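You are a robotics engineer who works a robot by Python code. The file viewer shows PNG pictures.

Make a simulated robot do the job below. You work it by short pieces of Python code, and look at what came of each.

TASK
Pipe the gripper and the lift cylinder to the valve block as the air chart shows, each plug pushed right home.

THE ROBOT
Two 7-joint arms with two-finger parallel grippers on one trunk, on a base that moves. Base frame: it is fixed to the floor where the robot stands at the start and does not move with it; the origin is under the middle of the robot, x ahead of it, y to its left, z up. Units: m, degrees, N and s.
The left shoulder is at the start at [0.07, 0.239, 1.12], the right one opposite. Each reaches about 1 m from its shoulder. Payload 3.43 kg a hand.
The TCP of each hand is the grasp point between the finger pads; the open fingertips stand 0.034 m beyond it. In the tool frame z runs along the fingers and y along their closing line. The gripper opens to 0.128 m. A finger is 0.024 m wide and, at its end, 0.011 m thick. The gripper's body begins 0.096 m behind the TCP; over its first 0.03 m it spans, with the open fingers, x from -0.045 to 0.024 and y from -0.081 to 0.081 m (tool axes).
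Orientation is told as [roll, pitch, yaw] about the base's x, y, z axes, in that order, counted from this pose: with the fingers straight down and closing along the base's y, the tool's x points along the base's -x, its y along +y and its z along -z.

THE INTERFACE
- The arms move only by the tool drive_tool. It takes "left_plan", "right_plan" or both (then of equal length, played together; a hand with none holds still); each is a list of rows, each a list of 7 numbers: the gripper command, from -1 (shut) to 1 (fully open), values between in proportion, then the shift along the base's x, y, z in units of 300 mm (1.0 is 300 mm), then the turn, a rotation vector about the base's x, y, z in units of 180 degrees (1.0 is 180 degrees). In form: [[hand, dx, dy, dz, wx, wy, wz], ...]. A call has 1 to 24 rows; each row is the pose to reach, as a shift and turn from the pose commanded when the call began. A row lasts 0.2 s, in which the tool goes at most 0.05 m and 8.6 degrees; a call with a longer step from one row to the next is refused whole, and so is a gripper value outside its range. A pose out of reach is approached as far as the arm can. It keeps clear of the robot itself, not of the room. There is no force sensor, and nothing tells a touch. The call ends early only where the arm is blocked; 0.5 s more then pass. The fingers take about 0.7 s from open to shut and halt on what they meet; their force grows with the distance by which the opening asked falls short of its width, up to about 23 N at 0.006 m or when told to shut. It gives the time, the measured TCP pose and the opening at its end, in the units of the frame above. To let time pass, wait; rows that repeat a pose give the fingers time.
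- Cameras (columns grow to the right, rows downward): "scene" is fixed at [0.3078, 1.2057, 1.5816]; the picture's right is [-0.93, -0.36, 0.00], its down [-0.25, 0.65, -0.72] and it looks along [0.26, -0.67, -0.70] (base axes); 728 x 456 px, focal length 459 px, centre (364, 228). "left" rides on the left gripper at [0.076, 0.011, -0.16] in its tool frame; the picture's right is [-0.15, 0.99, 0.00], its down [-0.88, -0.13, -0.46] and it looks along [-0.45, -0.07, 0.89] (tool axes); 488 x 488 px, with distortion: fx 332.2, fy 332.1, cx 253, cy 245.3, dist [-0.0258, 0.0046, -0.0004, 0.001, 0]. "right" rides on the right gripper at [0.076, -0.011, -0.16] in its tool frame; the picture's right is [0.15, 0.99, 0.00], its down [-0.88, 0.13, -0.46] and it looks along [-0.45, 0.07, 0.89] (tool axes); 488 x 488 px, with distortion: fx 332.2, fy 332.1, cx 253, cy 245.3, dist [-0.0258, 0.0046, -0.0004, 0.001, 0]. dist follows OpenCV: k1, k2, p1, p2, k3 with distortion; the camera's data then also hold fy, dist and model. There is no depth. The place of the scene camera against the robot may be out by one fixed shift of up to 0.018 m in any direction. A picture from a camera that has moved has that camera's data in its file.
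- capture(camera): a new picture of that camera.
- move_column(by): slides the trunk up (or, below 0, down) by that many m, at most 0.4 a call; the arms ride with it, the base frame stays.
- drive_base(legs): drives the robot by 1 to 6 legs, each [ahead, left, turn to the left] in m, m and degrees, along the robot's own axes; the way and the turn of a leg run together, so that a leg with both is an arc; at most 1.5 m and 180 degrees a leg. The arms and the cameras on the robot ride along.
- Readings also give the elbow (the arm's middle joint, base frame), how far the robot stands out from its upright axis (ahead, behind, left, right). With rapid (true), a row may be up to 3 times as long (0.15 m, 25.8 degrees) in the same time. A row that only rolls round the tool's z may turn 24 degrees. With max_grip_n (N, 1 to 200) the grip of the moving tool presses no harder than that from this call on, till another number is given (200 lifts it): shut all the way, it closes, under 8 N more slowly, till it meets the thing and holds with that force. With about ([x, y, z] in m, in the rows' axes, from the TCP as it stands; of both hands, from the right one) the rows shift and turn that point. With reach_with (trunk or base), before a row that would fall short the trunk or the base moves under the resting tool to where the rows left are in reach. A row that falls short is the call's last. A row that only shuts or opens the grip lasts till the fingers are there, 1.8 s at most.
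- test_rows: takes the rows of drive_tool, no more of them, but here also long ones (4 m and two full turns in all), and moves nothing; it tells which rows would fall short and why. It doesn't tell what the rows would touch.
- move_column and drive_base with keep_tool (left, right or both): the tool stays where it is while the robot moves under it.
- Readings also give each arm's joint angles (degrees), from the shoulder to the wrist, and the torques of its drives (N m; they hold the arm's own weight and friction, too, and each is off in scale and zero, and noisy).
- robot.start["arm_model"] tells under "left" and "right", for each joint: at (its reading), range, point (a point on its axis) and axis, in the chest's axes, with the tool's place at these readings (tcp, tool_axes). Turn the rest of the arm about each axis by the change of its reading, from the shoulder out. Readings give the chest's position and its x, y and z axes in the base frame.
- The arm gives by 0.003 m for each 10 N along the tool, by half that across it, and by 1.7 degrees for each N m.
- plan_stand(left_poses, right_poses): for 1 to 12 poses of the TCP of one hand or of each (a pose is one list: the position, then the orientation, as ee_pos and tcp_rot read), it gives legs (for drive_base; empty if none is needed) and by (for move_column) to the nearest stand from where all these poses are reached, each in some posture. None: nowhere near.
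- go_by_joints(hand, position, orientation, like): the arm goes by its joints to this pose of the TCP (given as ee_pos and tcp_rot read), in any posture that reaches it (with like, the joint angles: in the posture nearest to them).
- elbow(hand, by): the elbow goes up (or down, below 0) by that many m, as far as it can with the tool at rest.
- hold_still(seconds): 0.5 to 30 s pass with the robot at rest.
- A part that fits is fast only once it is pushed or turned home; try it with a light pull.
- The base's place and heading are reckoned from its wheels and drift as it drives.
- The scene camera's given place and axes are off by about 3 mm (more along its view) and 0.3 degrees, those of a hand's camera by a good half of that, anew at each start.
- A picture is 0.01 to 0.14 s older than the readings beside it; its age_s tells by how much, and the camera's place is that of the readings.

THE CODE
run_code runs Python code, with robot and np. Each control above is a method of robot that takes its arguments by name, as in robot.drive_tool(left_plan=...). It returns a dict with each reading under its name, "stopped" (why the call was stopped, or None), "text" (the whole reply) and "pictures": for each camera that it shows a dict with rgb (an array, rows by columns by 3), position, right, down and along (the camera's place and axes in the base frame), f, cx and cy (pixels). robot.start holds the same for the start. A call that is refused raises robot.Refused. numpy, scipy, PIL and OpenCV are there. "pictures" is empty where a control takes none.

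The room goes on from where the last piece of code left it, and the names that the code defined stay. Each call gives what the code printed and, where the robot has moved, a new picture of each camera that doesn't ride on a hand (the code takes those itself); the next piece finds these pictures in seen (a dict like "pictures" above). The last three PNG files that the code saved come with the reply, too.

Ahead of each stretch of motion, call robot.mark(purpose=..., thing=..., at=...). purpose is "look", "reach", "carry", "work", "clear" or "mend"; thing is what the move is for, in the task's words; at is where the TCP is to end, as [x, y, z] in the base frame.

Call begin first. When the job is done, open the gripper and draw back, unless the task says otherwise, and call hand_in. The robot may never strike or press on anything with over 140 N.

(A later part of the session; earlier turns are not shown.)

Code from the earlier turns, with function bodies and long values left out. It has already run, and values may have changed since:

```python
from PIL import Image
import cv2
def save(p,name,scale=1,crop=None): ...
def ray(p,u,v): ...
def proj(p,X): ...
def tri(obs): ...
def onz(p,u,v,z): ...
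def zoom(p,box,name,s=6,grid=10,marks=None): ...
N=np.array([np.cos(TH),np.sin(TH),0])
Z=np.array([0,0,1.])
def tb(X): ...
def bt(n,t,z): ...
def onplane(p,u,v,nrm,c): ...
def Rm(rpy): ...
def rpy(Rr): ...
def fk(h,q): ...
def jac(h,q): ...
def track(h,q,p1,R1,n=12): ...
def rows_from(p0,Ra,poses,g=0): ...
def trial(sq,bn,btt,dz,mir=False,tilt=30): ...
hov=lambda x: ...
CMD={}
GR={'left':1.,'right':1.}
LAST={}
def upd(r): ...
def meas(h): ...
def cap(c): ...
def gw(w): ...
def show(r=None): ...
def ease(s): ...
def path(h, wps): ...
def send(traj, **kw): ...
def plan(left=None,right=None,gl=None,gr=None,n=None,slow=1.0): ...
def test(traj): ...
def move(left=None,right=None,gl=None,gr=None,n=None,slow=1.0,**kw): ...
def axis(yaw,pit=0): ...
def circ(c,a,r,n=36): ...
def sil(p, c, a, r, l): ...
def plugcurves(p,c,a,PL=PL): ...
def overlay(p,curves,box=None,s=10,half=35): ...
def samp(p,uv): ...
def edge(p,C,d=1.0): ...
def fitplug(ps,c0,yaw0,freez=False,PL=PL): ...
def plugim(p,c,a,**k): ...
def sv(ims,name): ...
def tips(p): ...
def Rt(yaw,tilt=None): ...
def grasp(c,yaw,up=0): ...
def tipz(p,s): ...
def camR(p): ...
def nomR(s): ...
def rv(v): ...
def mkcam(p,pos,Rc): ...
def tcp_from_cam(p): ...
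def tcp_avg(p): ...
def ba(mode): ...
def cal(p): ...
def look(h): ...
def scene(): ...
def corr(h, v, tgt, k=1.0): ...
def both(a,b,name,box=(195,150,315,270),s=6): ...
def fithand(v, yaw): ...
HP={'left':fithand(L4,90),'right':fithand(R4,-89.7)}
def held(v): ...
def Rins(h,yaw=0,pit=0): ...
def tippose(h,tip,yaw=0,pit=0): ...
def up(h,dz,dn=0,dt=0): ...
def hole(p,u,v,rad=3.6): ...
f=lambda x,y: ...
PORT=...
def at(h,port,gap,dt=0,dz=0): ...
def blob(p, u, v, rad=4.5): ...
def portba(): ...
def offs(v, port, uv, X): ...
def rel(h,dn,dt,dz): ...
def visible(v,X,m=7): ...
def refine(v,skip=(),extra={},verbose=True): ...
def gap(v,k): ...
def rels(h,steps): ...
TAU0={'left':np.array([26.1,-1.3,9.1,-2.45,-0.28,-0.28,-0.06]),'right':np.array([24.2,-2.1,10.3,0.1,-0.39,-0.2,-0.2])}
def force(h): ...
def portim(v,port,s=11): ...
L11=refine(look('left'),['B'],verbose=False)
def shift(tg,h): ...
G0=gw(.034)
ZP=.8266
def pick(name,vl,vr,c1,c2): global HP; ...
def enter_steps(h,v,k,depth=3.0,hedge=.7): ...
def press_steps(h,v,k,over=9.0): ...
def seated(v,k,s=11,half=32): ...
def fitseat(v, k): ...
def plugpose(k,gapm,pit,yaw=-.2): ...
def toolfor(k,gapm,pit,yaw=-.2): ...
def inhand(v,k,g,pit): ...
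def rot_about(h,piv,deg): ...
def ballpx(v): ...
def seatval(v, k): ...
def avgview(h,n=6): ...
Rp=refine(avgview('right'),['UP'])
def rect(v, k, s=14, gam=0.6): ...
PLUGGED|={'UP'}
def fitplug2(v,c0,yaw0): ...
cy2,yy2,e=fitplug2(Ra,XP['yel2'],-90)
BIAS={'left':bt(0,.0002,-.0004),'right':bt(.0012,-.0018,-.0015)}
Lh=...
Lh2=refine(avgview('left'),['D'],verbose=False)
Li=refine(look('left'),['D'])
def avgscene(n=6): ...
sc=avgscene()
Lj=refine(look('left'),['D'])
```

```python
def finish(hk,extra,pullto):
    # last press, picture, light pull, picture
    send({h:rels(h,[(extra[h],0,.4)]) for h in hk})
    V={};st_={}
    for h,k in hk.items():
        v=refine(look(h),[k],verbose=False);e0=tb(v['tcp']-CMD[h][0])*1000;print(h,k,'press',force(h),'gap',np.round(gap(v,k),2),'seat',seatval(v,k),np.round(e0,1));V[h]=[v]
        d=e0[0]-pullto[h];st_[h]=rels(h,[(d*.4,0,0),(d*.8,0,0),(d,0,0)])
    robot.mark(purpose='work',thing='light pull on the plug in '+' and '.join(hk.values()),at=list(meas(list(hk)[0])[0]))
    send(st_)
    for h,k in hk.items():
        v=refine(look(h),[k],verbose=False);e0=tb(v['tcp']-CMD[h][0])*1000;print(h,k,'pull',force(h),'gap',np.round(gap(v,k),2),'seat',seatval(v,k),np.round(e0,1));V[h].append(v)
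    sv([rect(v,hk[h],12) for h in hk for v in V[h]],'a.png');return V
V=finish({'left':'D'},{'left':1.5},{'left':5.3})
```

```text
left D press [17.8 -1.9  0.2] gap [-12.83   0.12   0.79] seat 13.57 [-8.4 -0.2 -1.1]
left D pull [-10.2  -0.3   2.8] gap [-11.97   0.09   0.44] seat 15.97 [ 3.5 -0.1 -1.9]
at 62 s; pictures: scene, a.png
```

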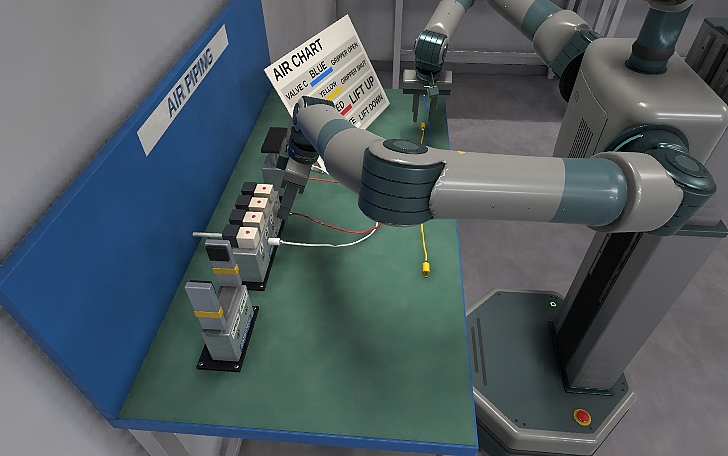

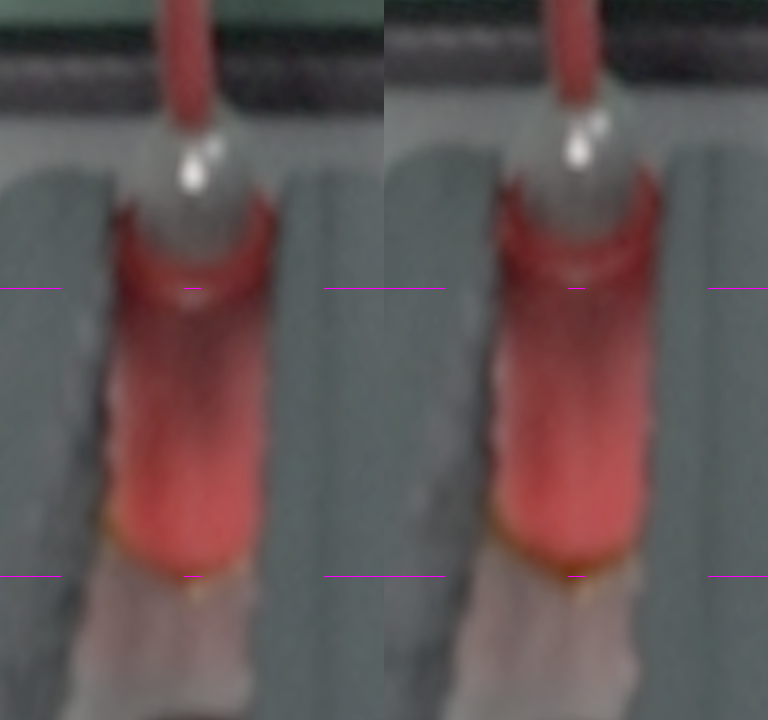

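```python
robot.mark(purpose='work',thing='red tube plug into valve D',at=list(meas('left')[0]))
VV=[]
for steps in([(3,0,0),(5.5,0,0)],[(3,0,0),(5.8,0,0)]):
    send({'left':rels('left',steps)})
    v=refine(look('left'),['D'],verbose=False);VV.append(v);print(force('left'),np.round(gap(v,'D'),2),seatval(v,'D'),np.round(tb(v['tcp']-CMD['left'][0])*1000,1))
sv([rect(v,'D',12) for v in V['left']+VV],'a.png')
```

```text
[0.1 0.1 4.8] [-11.53   0.11   0.46] 15.74 [-2.  -0.1 -1.4]
[11.7 -0.9  2.4] [-12.82   0.08   0.67] 13.75 [-6.2 -0.1 -1.2]
at 63 s; pictures: scene, a.png
```

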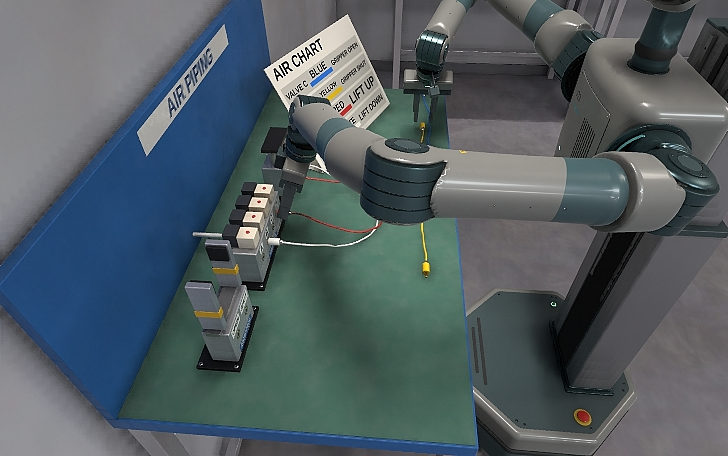

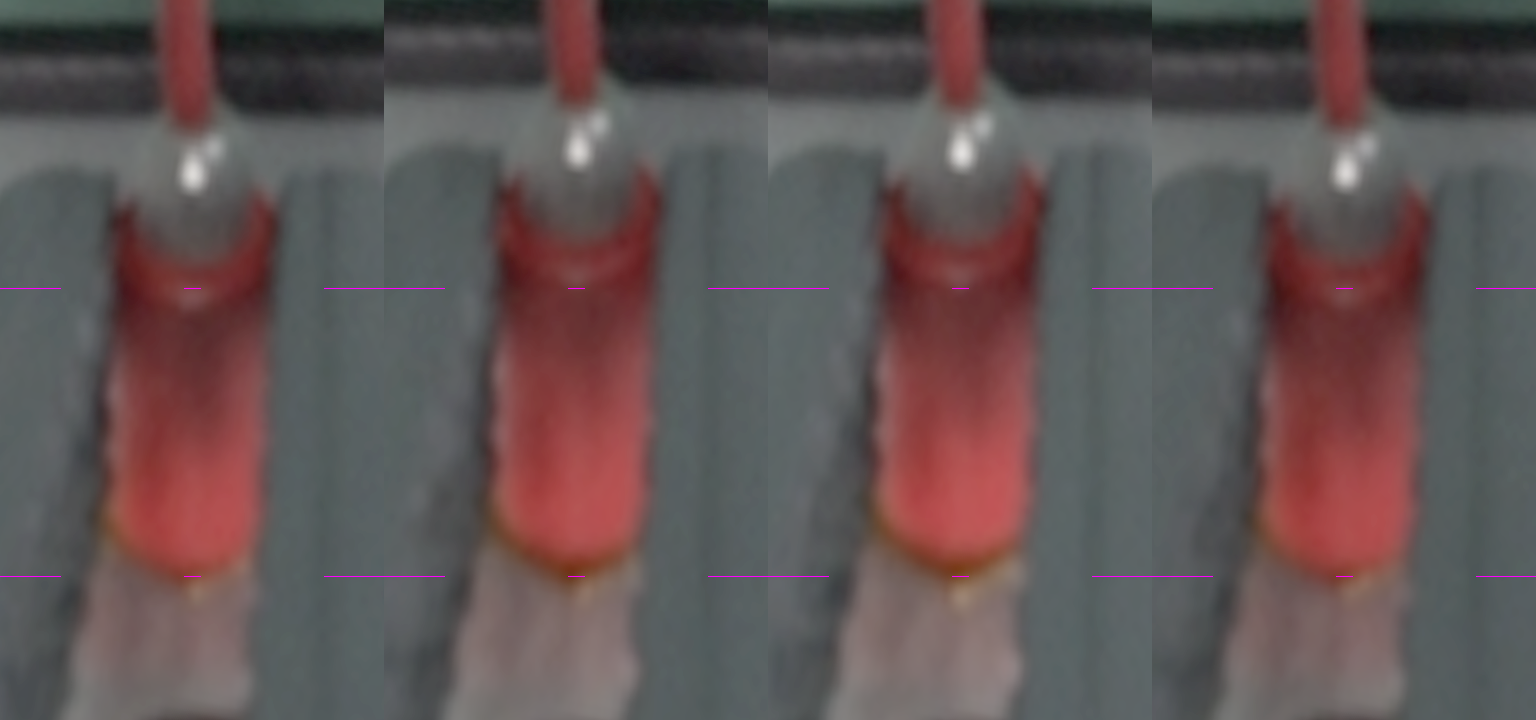

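```python
robot.mark(purpose='clear',thing='red plug in valve D',at=list(up('left',.06,-.025)[0]))
s=rels('left',[(-4,0,0),(-6.5,0,0)]);s.append((G0,*s[-1][1:]));send({'left':s});show()
Lk=refine(avgview('left'),['D']);print(seatval(Lk,'D'))
sv([rect(Lk,'D',12),rect(Lk,'UP',12),rect(Rp,'UP',12),rect(Lk,'B',12),rect(Rp,'DOWN',12)],'a.png')
sc=avgscene()
sv([seated(Lk,'D',12,30),seated(Rp,'UP',12,30)],'b.png')
```

```text
left tcp(n,t,z) [0.8827 0.3043 0.905 ] rot [  0.3 -20.   -0.1] w 0.034 q [102.8, 18.8, -108.9, 87.1, -96.6, 68.9, -108.7] tau [28.47, 0.43, 8.51, -2.38, -0.26, -0.22, 0.0] err [-1.3 -1.  -0.4]
right tcp(n,t,z) [ 0.5671 -0.1516  0.8869] rot [ -0.2 -19.7 -90.3] w 0.0337 q [114.8, 62.9, -122.3, 136.5, -96.2, 93.9, -19.1] tau [13.55, -7.27, 9.23, 1.75, -0.17, 0.3, -0.29] err [ 1.6 -0.9 -0.8]
clock 64.3 stopped None
left refine [0.19 0.27 0.55] [-0.03 -0.03  0.07] {'A': [0.0, -0.0], 'blL': [0.1, 0.6], 'bvR': [-0.1, 0.4]}
13.77
at 64 s; pictures: scene, a.png, b.png
```

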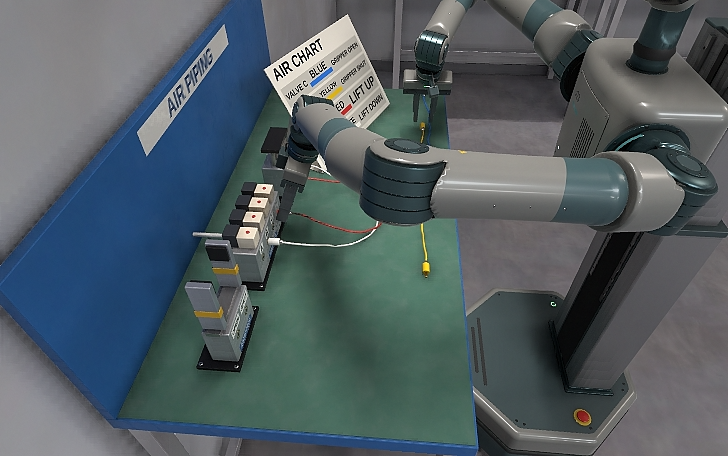

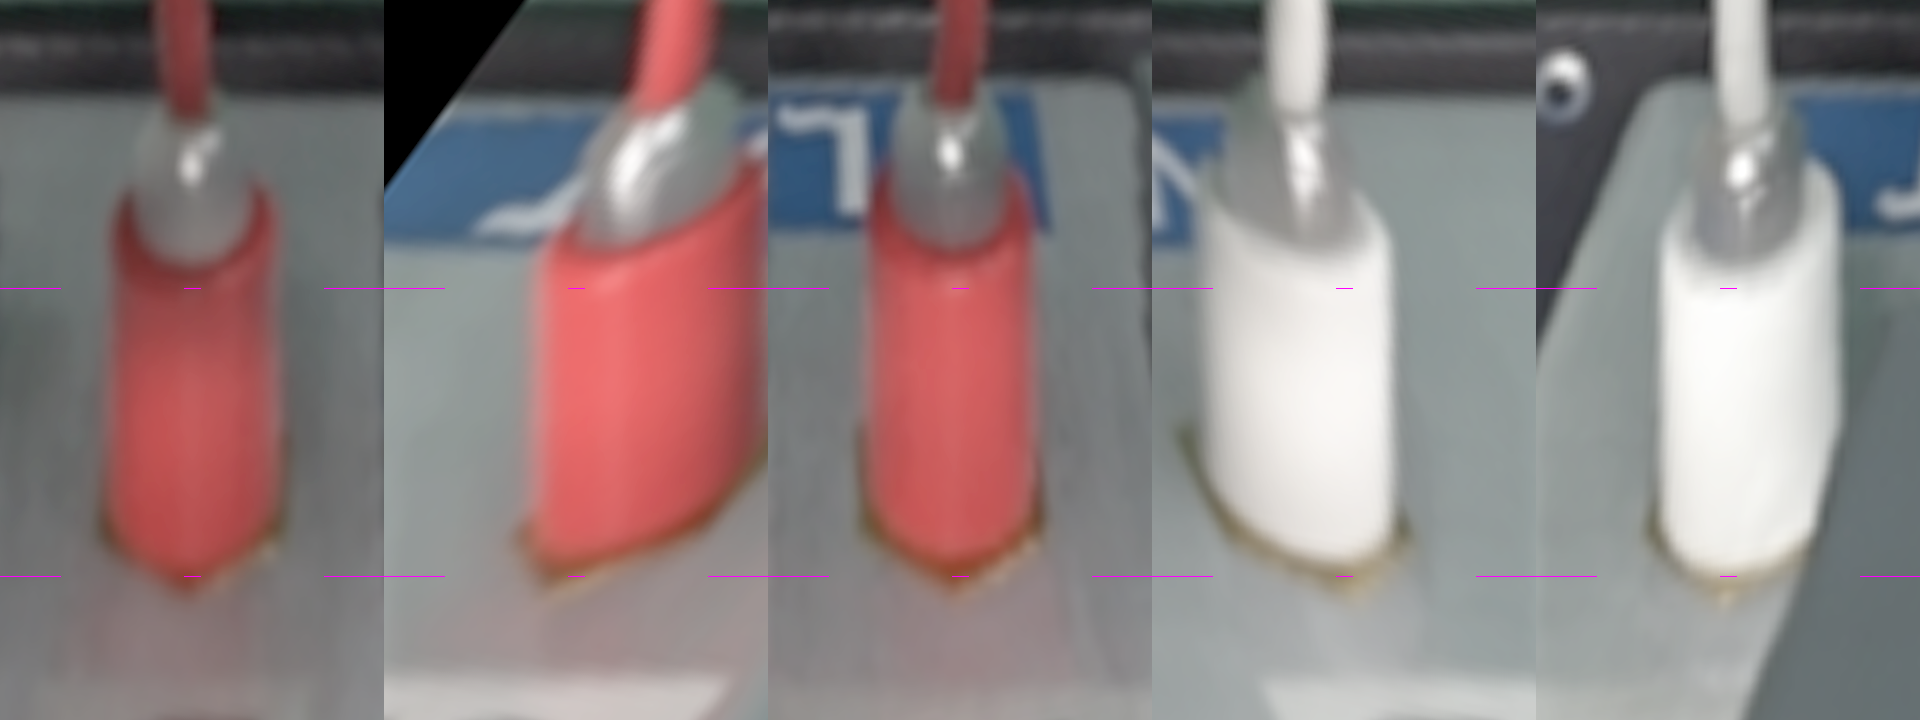

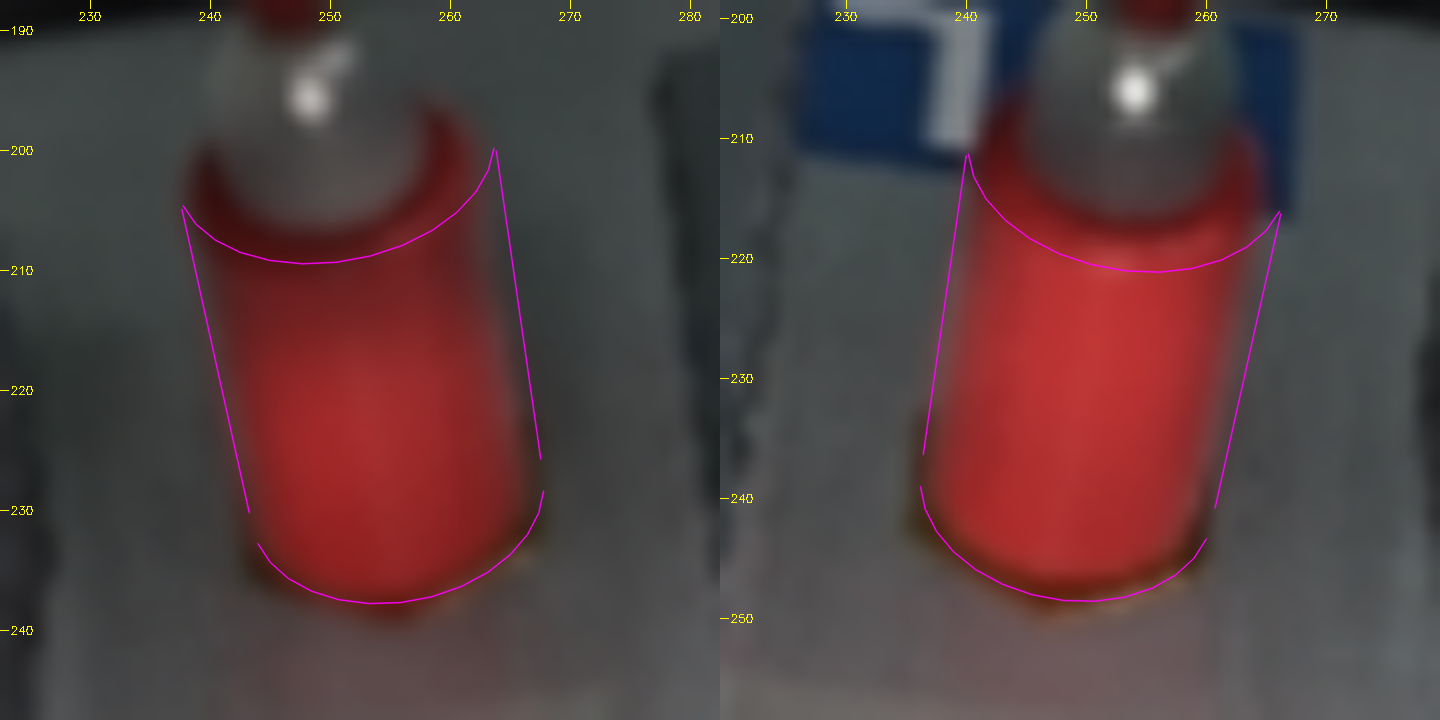

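```python
PLUGGED|={'D'}
def hop(h,k,gapm=1.0,back=.008,rise=.032):
    p,Rr=toolfor(k,gapm+.5,0);p=p-BIAS[h]
    a=CMD[h][0]+bt(-back,0,rise);b=p+bt(-back,0,rise);u=(b-a)/np.linalg.norm(b-a)
    return [(a-Z*.008,CMD[h][1]),(a+u*.012,CMD[h][1]),(b-u*.012,Rr),(b-Z*.008+N*.002,Rr),(p,Rr)]
w=hop('left','UP');tr=plan(left=w,n=9);t_=test(tr);print(t_,[np.round(tb(x[1]),3).tolist() for x in tr['left']])
if 'every row' in t_:
    robot.mark(purpose='mend',thing='red plug in lift UP',at=list(w[-1][0]))
    send(tr);show()
    v=refine(look('left'),['UP']);print(inhand(v,'UP',1,0),seatval(v,'UP'));Lm=v
    sv([seated(v,'UP',12,30),cv2.resize(v['rgb'],(720,720))],'b.png')
```

```text
every row is in reach [[0.88, 0.305, 0.917], [0.876, 0.3, 0.933], [0.875, 0.278, 0.936], [0.875, 0.251, 0.936], [0.874, 0.224, 0.935], [0.873, 0.197, 0.934], [0.874, 0.175, 0.929], [0.878, 0.17, 0.913], [0.881, 0.17, 0.901]]
left tcp(n,t,z) [0.882  0.1693 0.9014] rot [ -0.  -19.8  -0.5] w 0.034 q [100.7, 2.4, -107.1, 73.6, -94.4, 70.6, -106.4] tau [29.02, 1.97, 8.26, -2.07, -0.32, -0.29, 0.06] err [ 1.2 -0.4  0.7]
right tcp(n,t,z) [ 0.5672 -0.1513  0.8868] rot [ -0.2 -19.7 -90.3] w 0.0337 q [114.8, 62.8, -122.3, 136.6, -96.2, 93.9, -19.0] tau [13.58, -6.57, 8.79, 1.94, -0.21, 0.22, -0.29] err [ 1.7 -0.6 -0.9]
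clock 66.6 stopped None
left refine [-0.14 -0.14  0.09] [-0.02 -0.    0.02] {'blR': [-0.1, 0.4], 'bvR': [0.0, -0.4]}
[-0.0035  0.0003  0.0298] 14.81
at 67 s; pictures: scene, b.png
```

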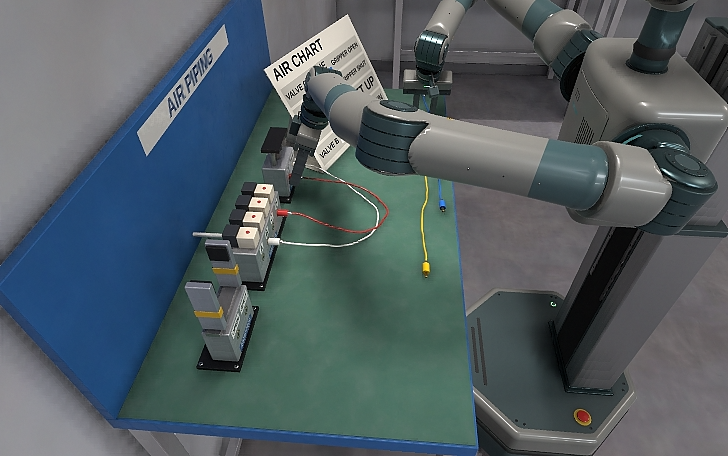

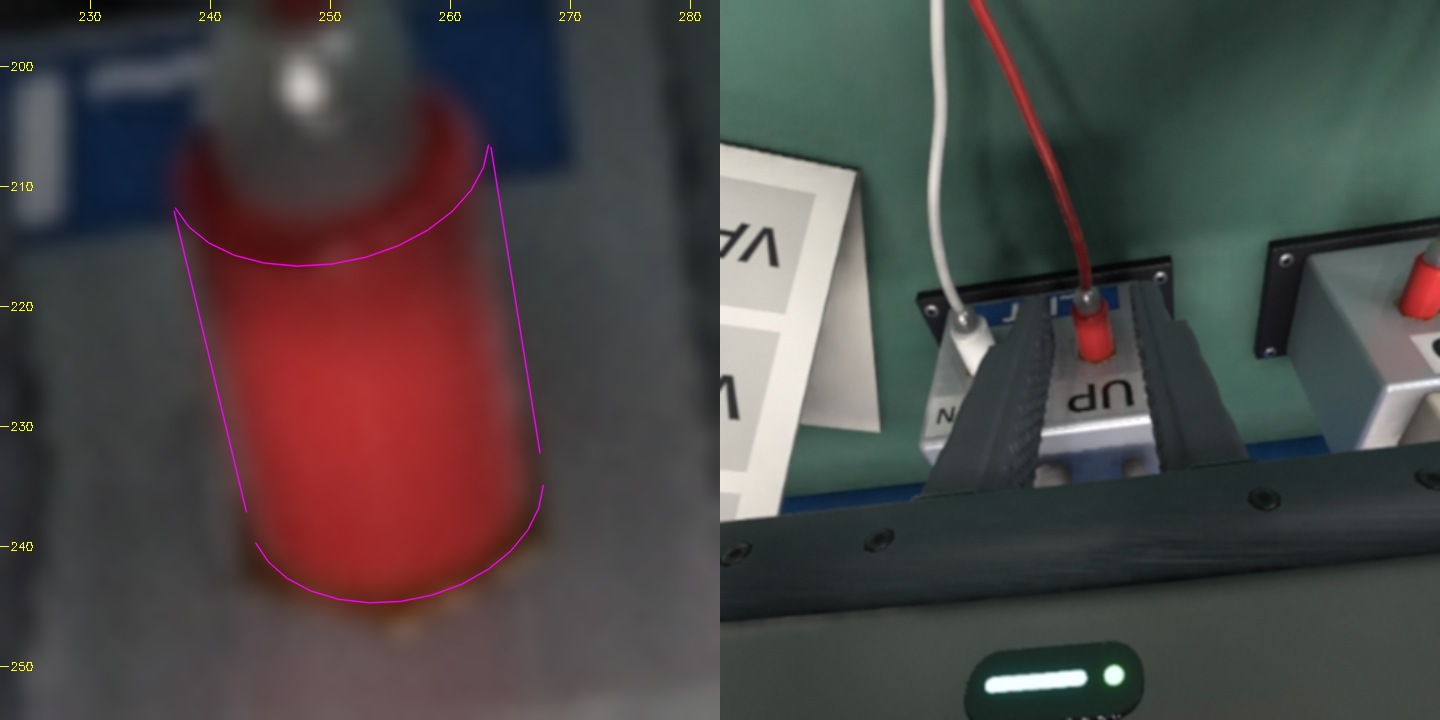

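```python
TAU0['left']=np.array(LAST['left_joint torques'])
def regrip_press(h,k,d=8.5,dt=0,dz=.3):
    GR[h]=-1
    send({h:[(-1,*CMD[h])]+rels(h,[(3,dt,dz),(6,dt,dz),(d,dt,dz)])})
    v=refine(look(h),[k],verbose=False);print(force(h),seatval(v,k),inhand(v,k,0,0),np.round(tb(v['tcp']-CMD[h][0])*1000,1));return v
Ln=regrip_press('left','UP',8.5,.2);show()
sv([rect(Lm,'UP',12),rect(Ln,'UP',12),rect(VV[1],'D',12)],'a.png')
```

```text
[16.5 -1.8 -0.6] 12.83 [-0.0035  0.0003  0.0304] [-6.6 -0.4  0.8]
left tcp(n,t,z) [0.8829 0.1689 0.9018] rot [  0.2 -18.8  -0.3] w 0.0137 q [100.2, 1.7, -106.8, 71.2, -93.1, 71.3, -108.5] tau [32.64, 5.15, 7.96, -8.25, -3.86, -2.05, -0.08] err [-6.4 -1.   0.8]
right tcp(n,t,z) [ 0.5655 -0.1494  0.8876] rot [ -0.1 -19.7 -90.3] w 0.0337 q [114.7, 62.7, -122.3, 136.4, -96.2, 93.8, -19.1] tau [12.42, -6.59, 8.91, 1.59, -0.22, 0.19, -0.32] err [ 0.1  1.3 -0.1]
clock 67.9 stopped None
at 68 s; pictures: scene, a.png
```

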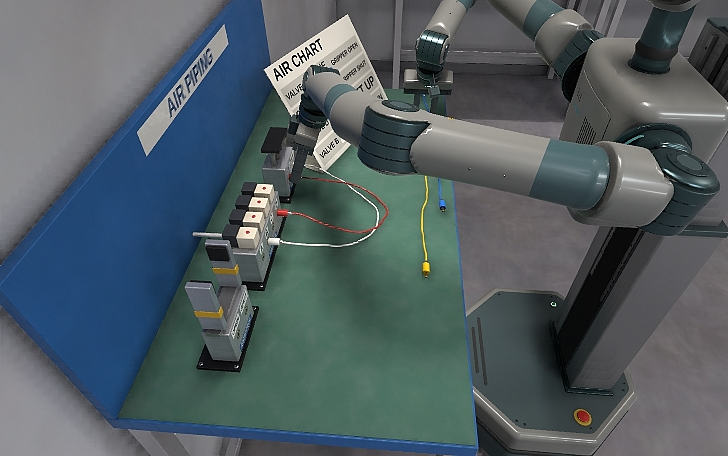

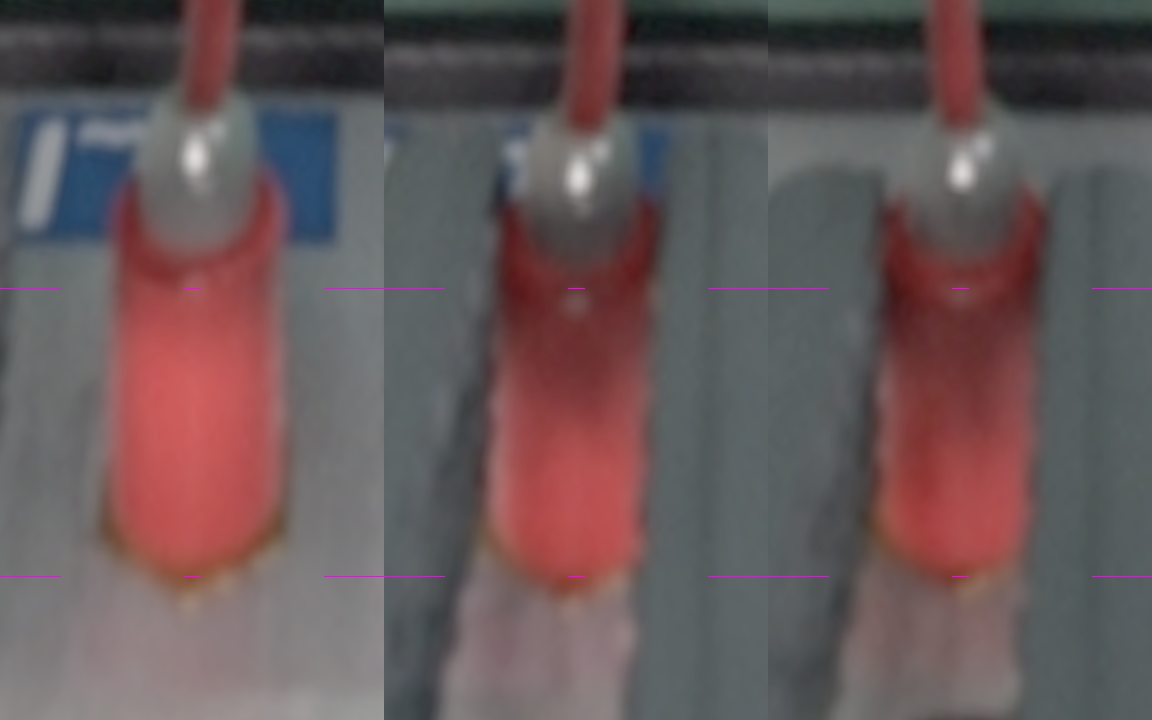

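```python
def letgo(hs,back):
    tr={}
    for h in hs:
        s=rels(h,[(-back[h]*.6,0,0),(-back[h],0,0)]);s.append((G0,*s[-1][1:]));tr[h]=s
    send(tr)
robot.mark(purpose='clear',thing='red plug in lift UP',at=list(up('left',.03,-.014)[0]))
letgo(['left'],{'left':7})
Lo=refine(look('left'),['UP'],verbose=False);print(seatval(Lo,'UP'))
w=hop('left','B');tr=plan(left=w,n=11);t_=test(tr);print(t_,[np.round(tb(x[1]),3).tolist() for x in tr['left']])
if 'every row' in t_:
    robot.mark(purpose='mend',thing='white plug in valve B',at=list(w[-1][0]))
    send(tr);show()
    Lp=refine(look('left'),['B']);print(inhand(Lp,'B',1,0),seatval(Lp,'B'))
    sv([rect(Lo,'UP',12),rect(Lk,'D',12),rect(Lp,'D',12),rect(Lp,'B',12)],'a.png')
```

```text
13.63
every row is in reach [[0.878, 0.17, 0.915], [0.874, 0.178, 0.931], [0.874, 0.204, 0.933], [0.874, 0.234, 0.933], [0.874, 0.267, 0.933], [0.874, 0.3, 0.933], [0.874, 0.333, 0.933], [0.873, 0.363, 0.933], [0.874, 0.389, 0.931], [0.878, 0.397, 0.915], [0.881, 0.397, 0.901]]
left tcp(n,t,z) [0.8814 0.3983 0.8998] rot [  0.1 -20.   -0.3] w 0.0334 q [102.9, 29.8, -109.6, 92.5, -98.0, 67.4, -114.3] tau [27.3, -1.43, 8.88, -2.49, -0.33, -0.2, 0.0] err [ 0.1  1.  -0.9]
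right tcp(n,t,z) [ 0.5687 -0.1505  0.8879] rot [ -0.2 -19.7 -90.3] w 0.0337 q [114.8, 62.9, -122.3, 136.5, -96.2, 93.9, -19.2] tau [14.0, -6.89, 8.34, 1.75, -0.25, 0.29, -0.24] err [3.3 0.2 0.2]
clock 71.7 stopped None
left refine [0.1  0.34 0.03] [-0.03 -0.01  0.04] {'bgR': [-0.3, -0.3], 'blL': [0.1, 0.4], 'bvL': [0.5, -0.1]}
[-0.0048 -0.0001  0.0297] 14.97
at 72 s; pictures: scene, a.png
```

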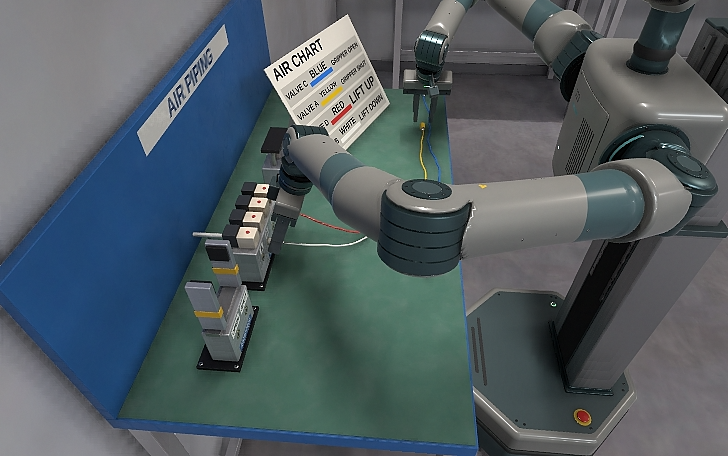

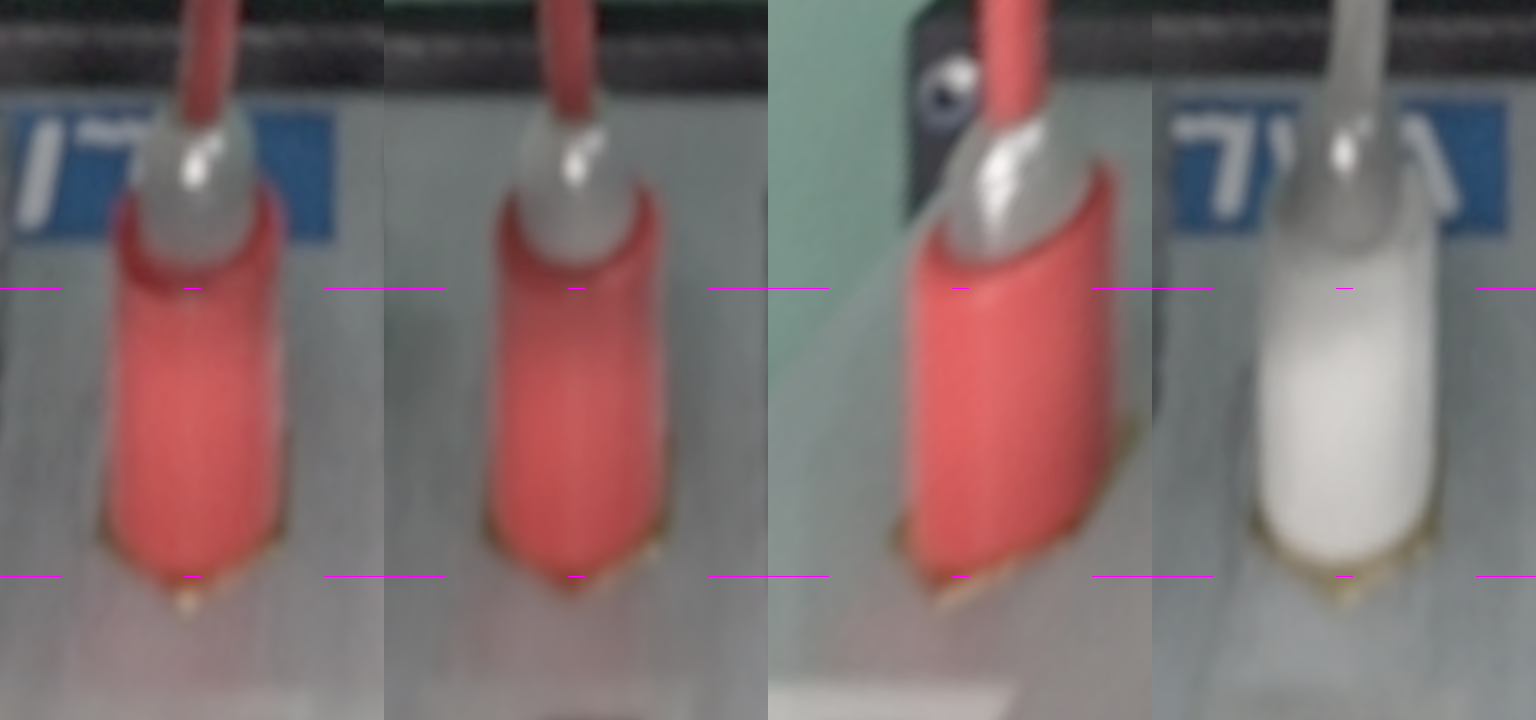

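```python
TAU0['left']=np.array(LAST['left_joint torques'])
Lq=regrip_press('left','B',8.3,-.2,.6);show()
sv([rect(Lp,'B',12),rect(Lq,'B',12),rect(L11,'B',12)],'a.png')
```

```text
[14.3 -1.4  1.4] 13.63 [-0.0052  0.0001  0.0301] [-8.   0.2 -0.4]
left tcp(n,t,z) [0.8827 0.398  0.9009] rot [  0.3 -18.9  -0.2] w 0.0138 q [103.2, 28.9, -110.2, 90.7, -96.0, 67.4, -115.8] tau [32.06, -1.06, 11.15, -7.22, -3.28, -2.22, -0.02] err [-7.   0.8 -0.4]
right tcp(n,t,z) [ 0.5665 -0.1508  0.8872] rot [ -0.1 -19.7 -90.3] w 0.0337 q [114.7, 62.8, -122.3, 136.3, -96.2, 93.8, -19.3] tau [12.96, -6.98, 8.68, 1.43, -0.27, 0.16, -0.31] err [ 1.  -0.1 -0.5]
clock 73.1 stopped None
at 73 s; pictures: scene, a.png
```

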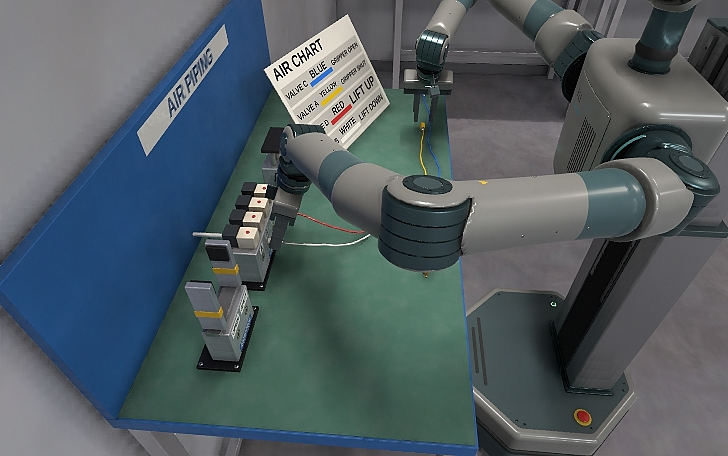

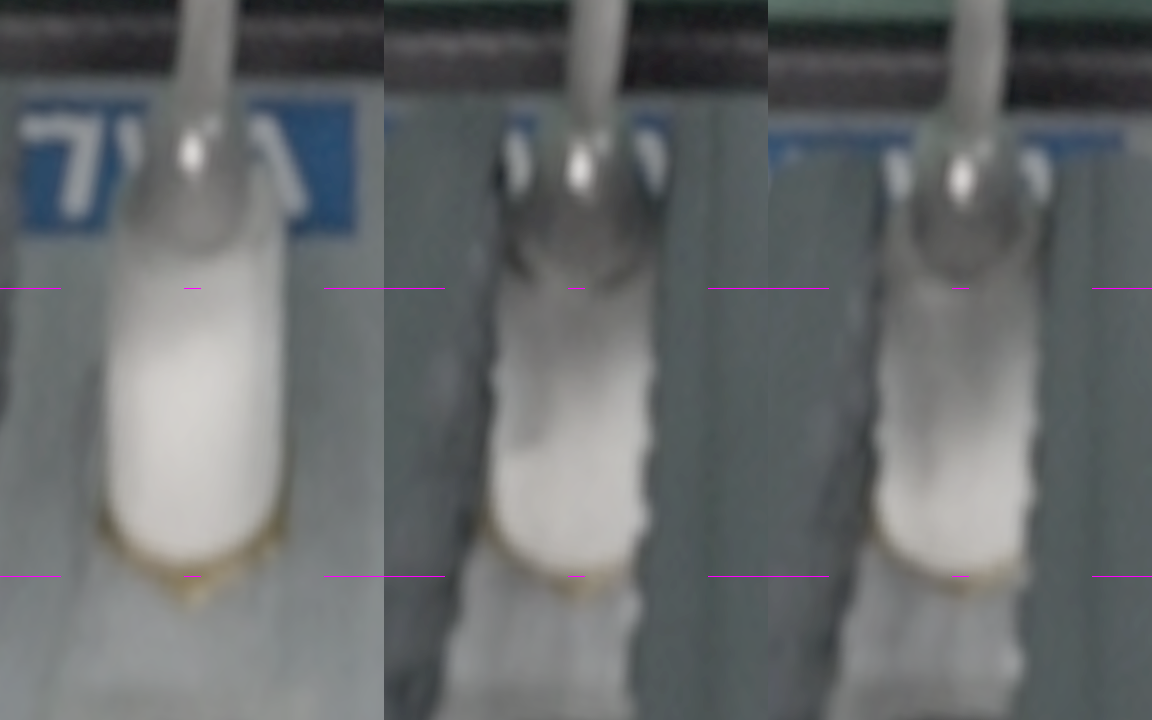

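```python
send({'left':rels('left',[(1.8,0,.3)])})
Lr=refine(look('left'),['B'],verbose=False);print(force('left'),seatval(Lr,'B'))
robot.mark(purpose='clear',thing='white plug in valve B',at=list(up('left',.055,-.028)[0]))
letgo(['left'],{'left':8.3})
Ls=refine(look('left'),['B'],verbose=False);print(seatval(Ls,'B'))
sv([rect(Lr,'B',12),rect(Ls,'B',12),rect(Rp,'DOWN',12)],'b.png')
gl_=shift(grasp(bt(.567,.4095,ZP),90,.03),'left')
wl=[up('left',.055,-.02),(gl_[0]+bt(.04,0,.05),Rt(75)),gl_]
tr=plan(left=wl);t_=test(tr);print(t_,len(tr['left']))
if 'every row' in t_:
    robot.mark(purpose='reach',thing='yellow tube, both plugs',at=list(gl_[0]))
    send(tr);show()
    La=look('left');Ra=look('right')
    c1,y1,e=fitplug2(La,bt(.567,.4095,ZP),90);print(tb(c1),y1,e)
    c2,y2,e=fitplug2(Ra,cy2,-90);print(tb(c2),y2,e)
    sv([plugim(La,c1,axis(y1)),plugim(Ra,c2,axis(y2))],'a.png')
    Image.fromarray(np.hstack([La['rgb'],Ra['rgb']])).resize((1464,732),Image.LANCZOS).save('c.png')
```

```text
[17.9 -0.4  1.4] 13.66
13.16
every row is in reach 16
left tcp(n,t,z) [0.567  0.394  0.8862] rot [ -0.2 -19.9  90. ] w 0.034 q [109.7, 22.9, -114.2, 131.9, -81.9, 85.4, 13.9] tau [21.15, 0.13, 6.11, -0.92, 0.11, 0.24, -0.01] err [ 0.  -1.4 -0.4]
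right tcp(n,t,z) [ 0.5675 -0.1517  0.8863] rot [ -0.2 -19.7 -90.3] w 0.0337 q [114.9, 62.9, -122.3, 136.4, -96.1, 93.9, -19.3] tau [12.95, -6.65, 8.08, 1.65, -0.24, 0.22, -0.28] err [ 2.  -1.  -1.4]
clock 78.9 stopped None
[0.568  0.4094 0.8266] 88.79679065092208 312.90134352468766
[ 0.5662 -0.166   0.8266] -89.33923537129026 278.9514011996325
at 79 s; pictures: scene, b.png, a.png, c.png
```

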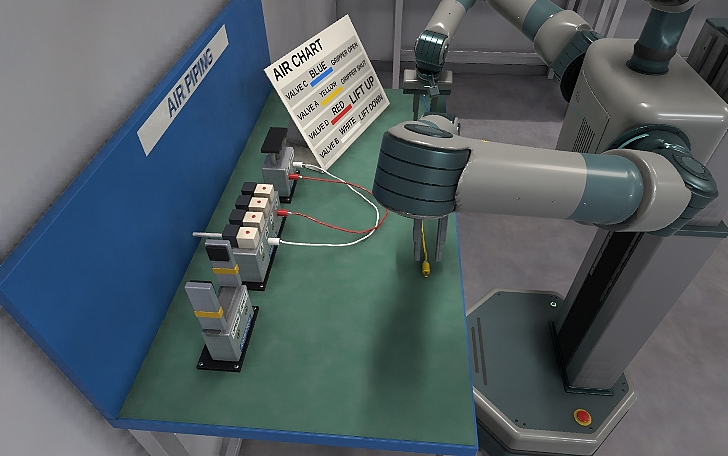

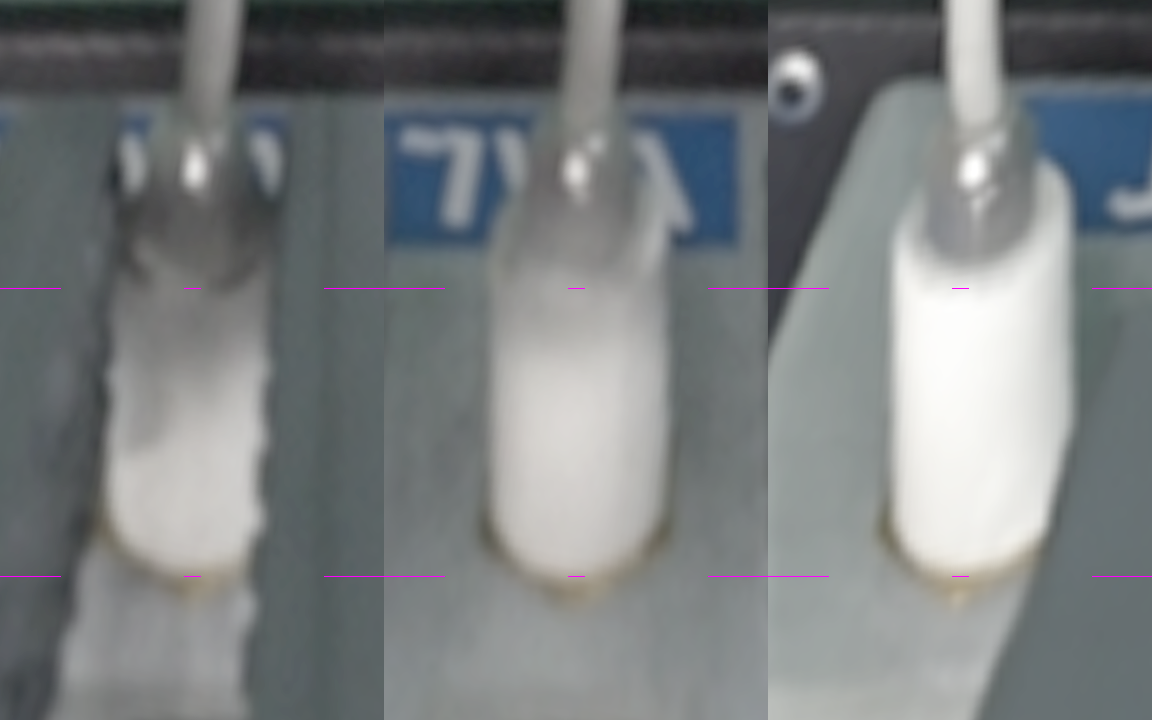

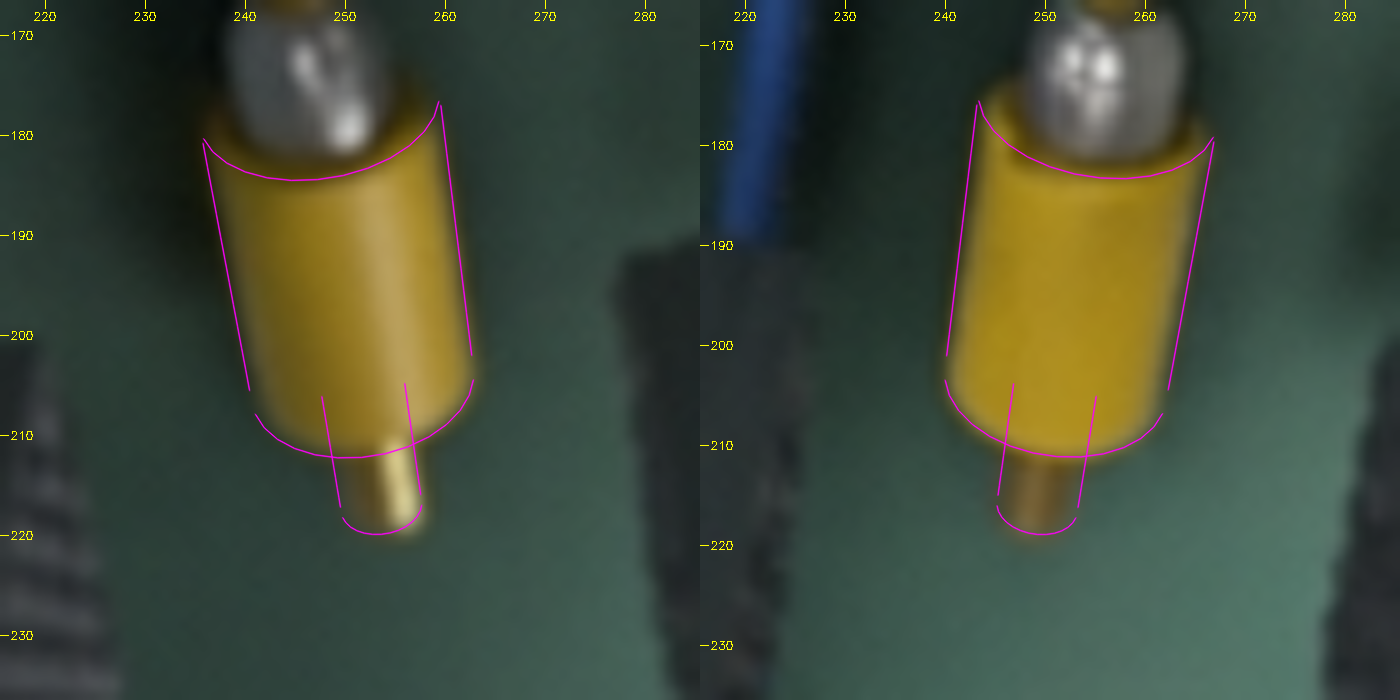

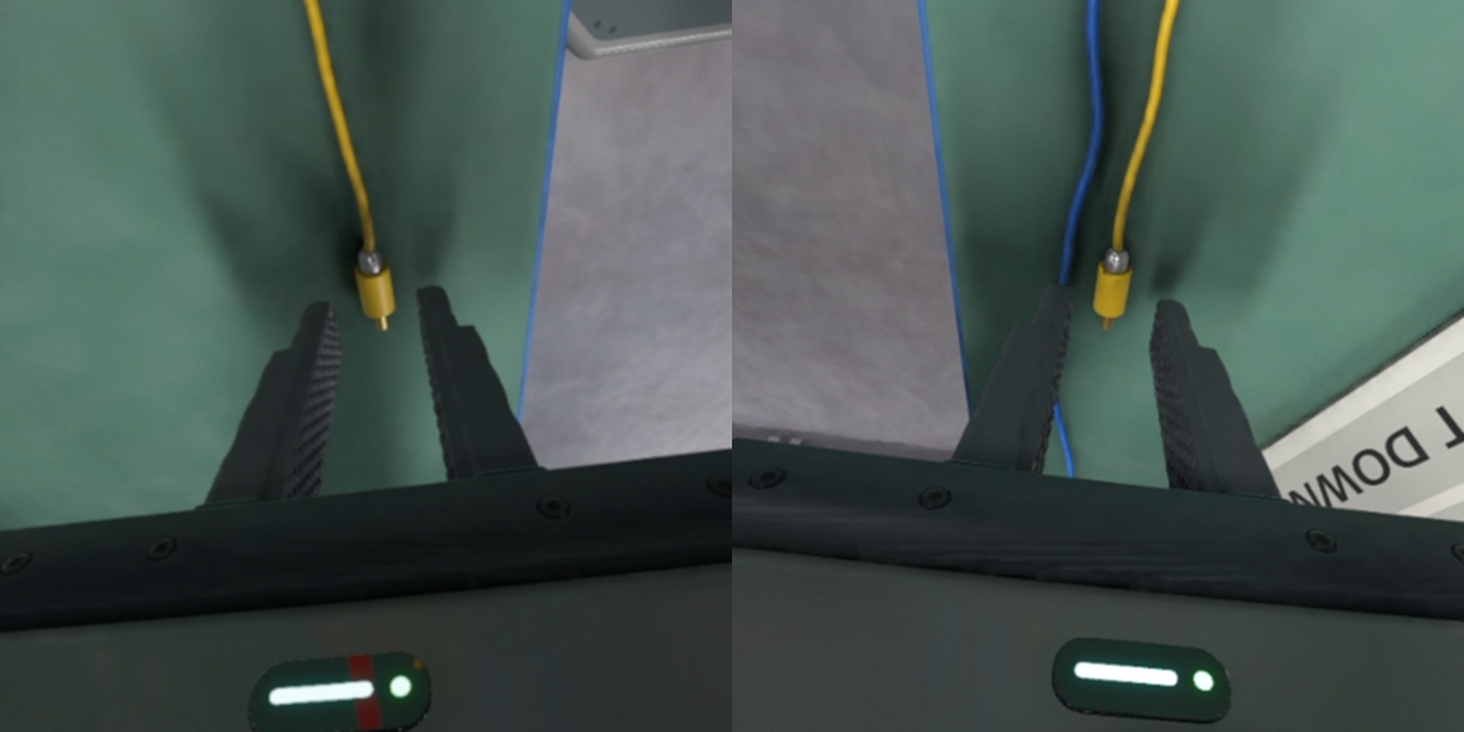

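```python
print([tb(onz(Ra,*uv,.8216)) for uv in((222.8,170),(220,188))])
def pick(name,vl,vr,C1,C2,wl=.03,wr=.03,offr=0,offl=0):
    global HP
    tg={}
    for h,v,(c,y),o in(('left',vl,C1,offl),('right',vr,C2,offr)):
        p,Rr=grasp(c,y);err=v['tcp']-CMD[h][0];print(h,'err',tb(err)*1000)
        tg[h]=(p-.5*err-.5*BIAS[h]-.0009*Z+o*N,Rr)
    tr=plan(left=[tg['left']],right=[tg['right']],n=4)
    for h,w in(('left',wl),('right',wr)):
        tr[h]=[(gw(w),p,Rr) for g,p,Rr in tr[h]];tr[h].append((-1,*tr[h][-1][1:]))
    robot.mark(purpose='reach',thing=name+' tube, both plugs',at=list(tg['left'][0]))
    send(tr);show()
    a=look('left');b=look('right')
    HP={'left':fithand(a,C1[1]),'right':fithand(b,C2[1])};print(HP)
    HP['left']['c'][1]=0.0;HP['right']['c'][1]=-.0001
    print(tb(held(a)[0]),tb(held(b)[0]))
    sv([plugim(a,*held(a)),plugim(b,*held(b))],'a.png')
    Image.fromarray(np.hstack([a['rgb'],b['rgb']])).resize((1464,732),Image.LANCZOS).save('c.png')
    return a,b
Lb,Rb=pick('yellow',La,Ra,(c1,89.3),(c2,-89.6),wr=.024,offr=.001)
```

```text
[array([ 0.5439, -0.1564,  0.8216]), array([ 0.543 , -0.1718,  0.8216])]
left err [ 0.331  -1.7053 -0.6106]
right err [ 1.8454 -0.3646 -1.8478]
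left tcp(n,t,z) [0.5677 0.3954 0.8577] rot [ -0.1 -20.   89.5] w 0.014 q [106.8, 22.0, -117.0, 131.5, -86.1, 83.9, 14.7] tau [21.49, -0.59, 6.09, -1.1, 0.37, 0.19, -0.05] err [ 0.1 -0.9  1.9]
right tcp(n,t,z) [ 0.566  -0.1514  0.8588] rot [ -0.6 -19.8 -89.5] w 0.0135 q [112.1, 62.1, -125.0, 135.9, -100.0, 91.1, -18.7] tau [11.21, -6.22, 8.02, 1.36, -0.3, -0.41, -0.25] err [ 0.4 -0.3  1.8]
clock 80.5 stopped None
{'left': {'c': array([-0.0033, -0.0002,  0.0332]), 'a': array([-0.9394,  0.    ,  0.3427]), 'fw': np.float64(0.014500120077063514)}, 'right': {'c': array([-0.0035, -0.0002,  0.0353]), 'a': array([-0.9404,  0.    ,  0.3401]), 'fw': np.float64(0.015299261260210613)}}
[0.5673 0.4099 0.8266] [ 0.5659 -0.1665  0.8266]
at 81 s; pictures: scene, a.png, c.png
```

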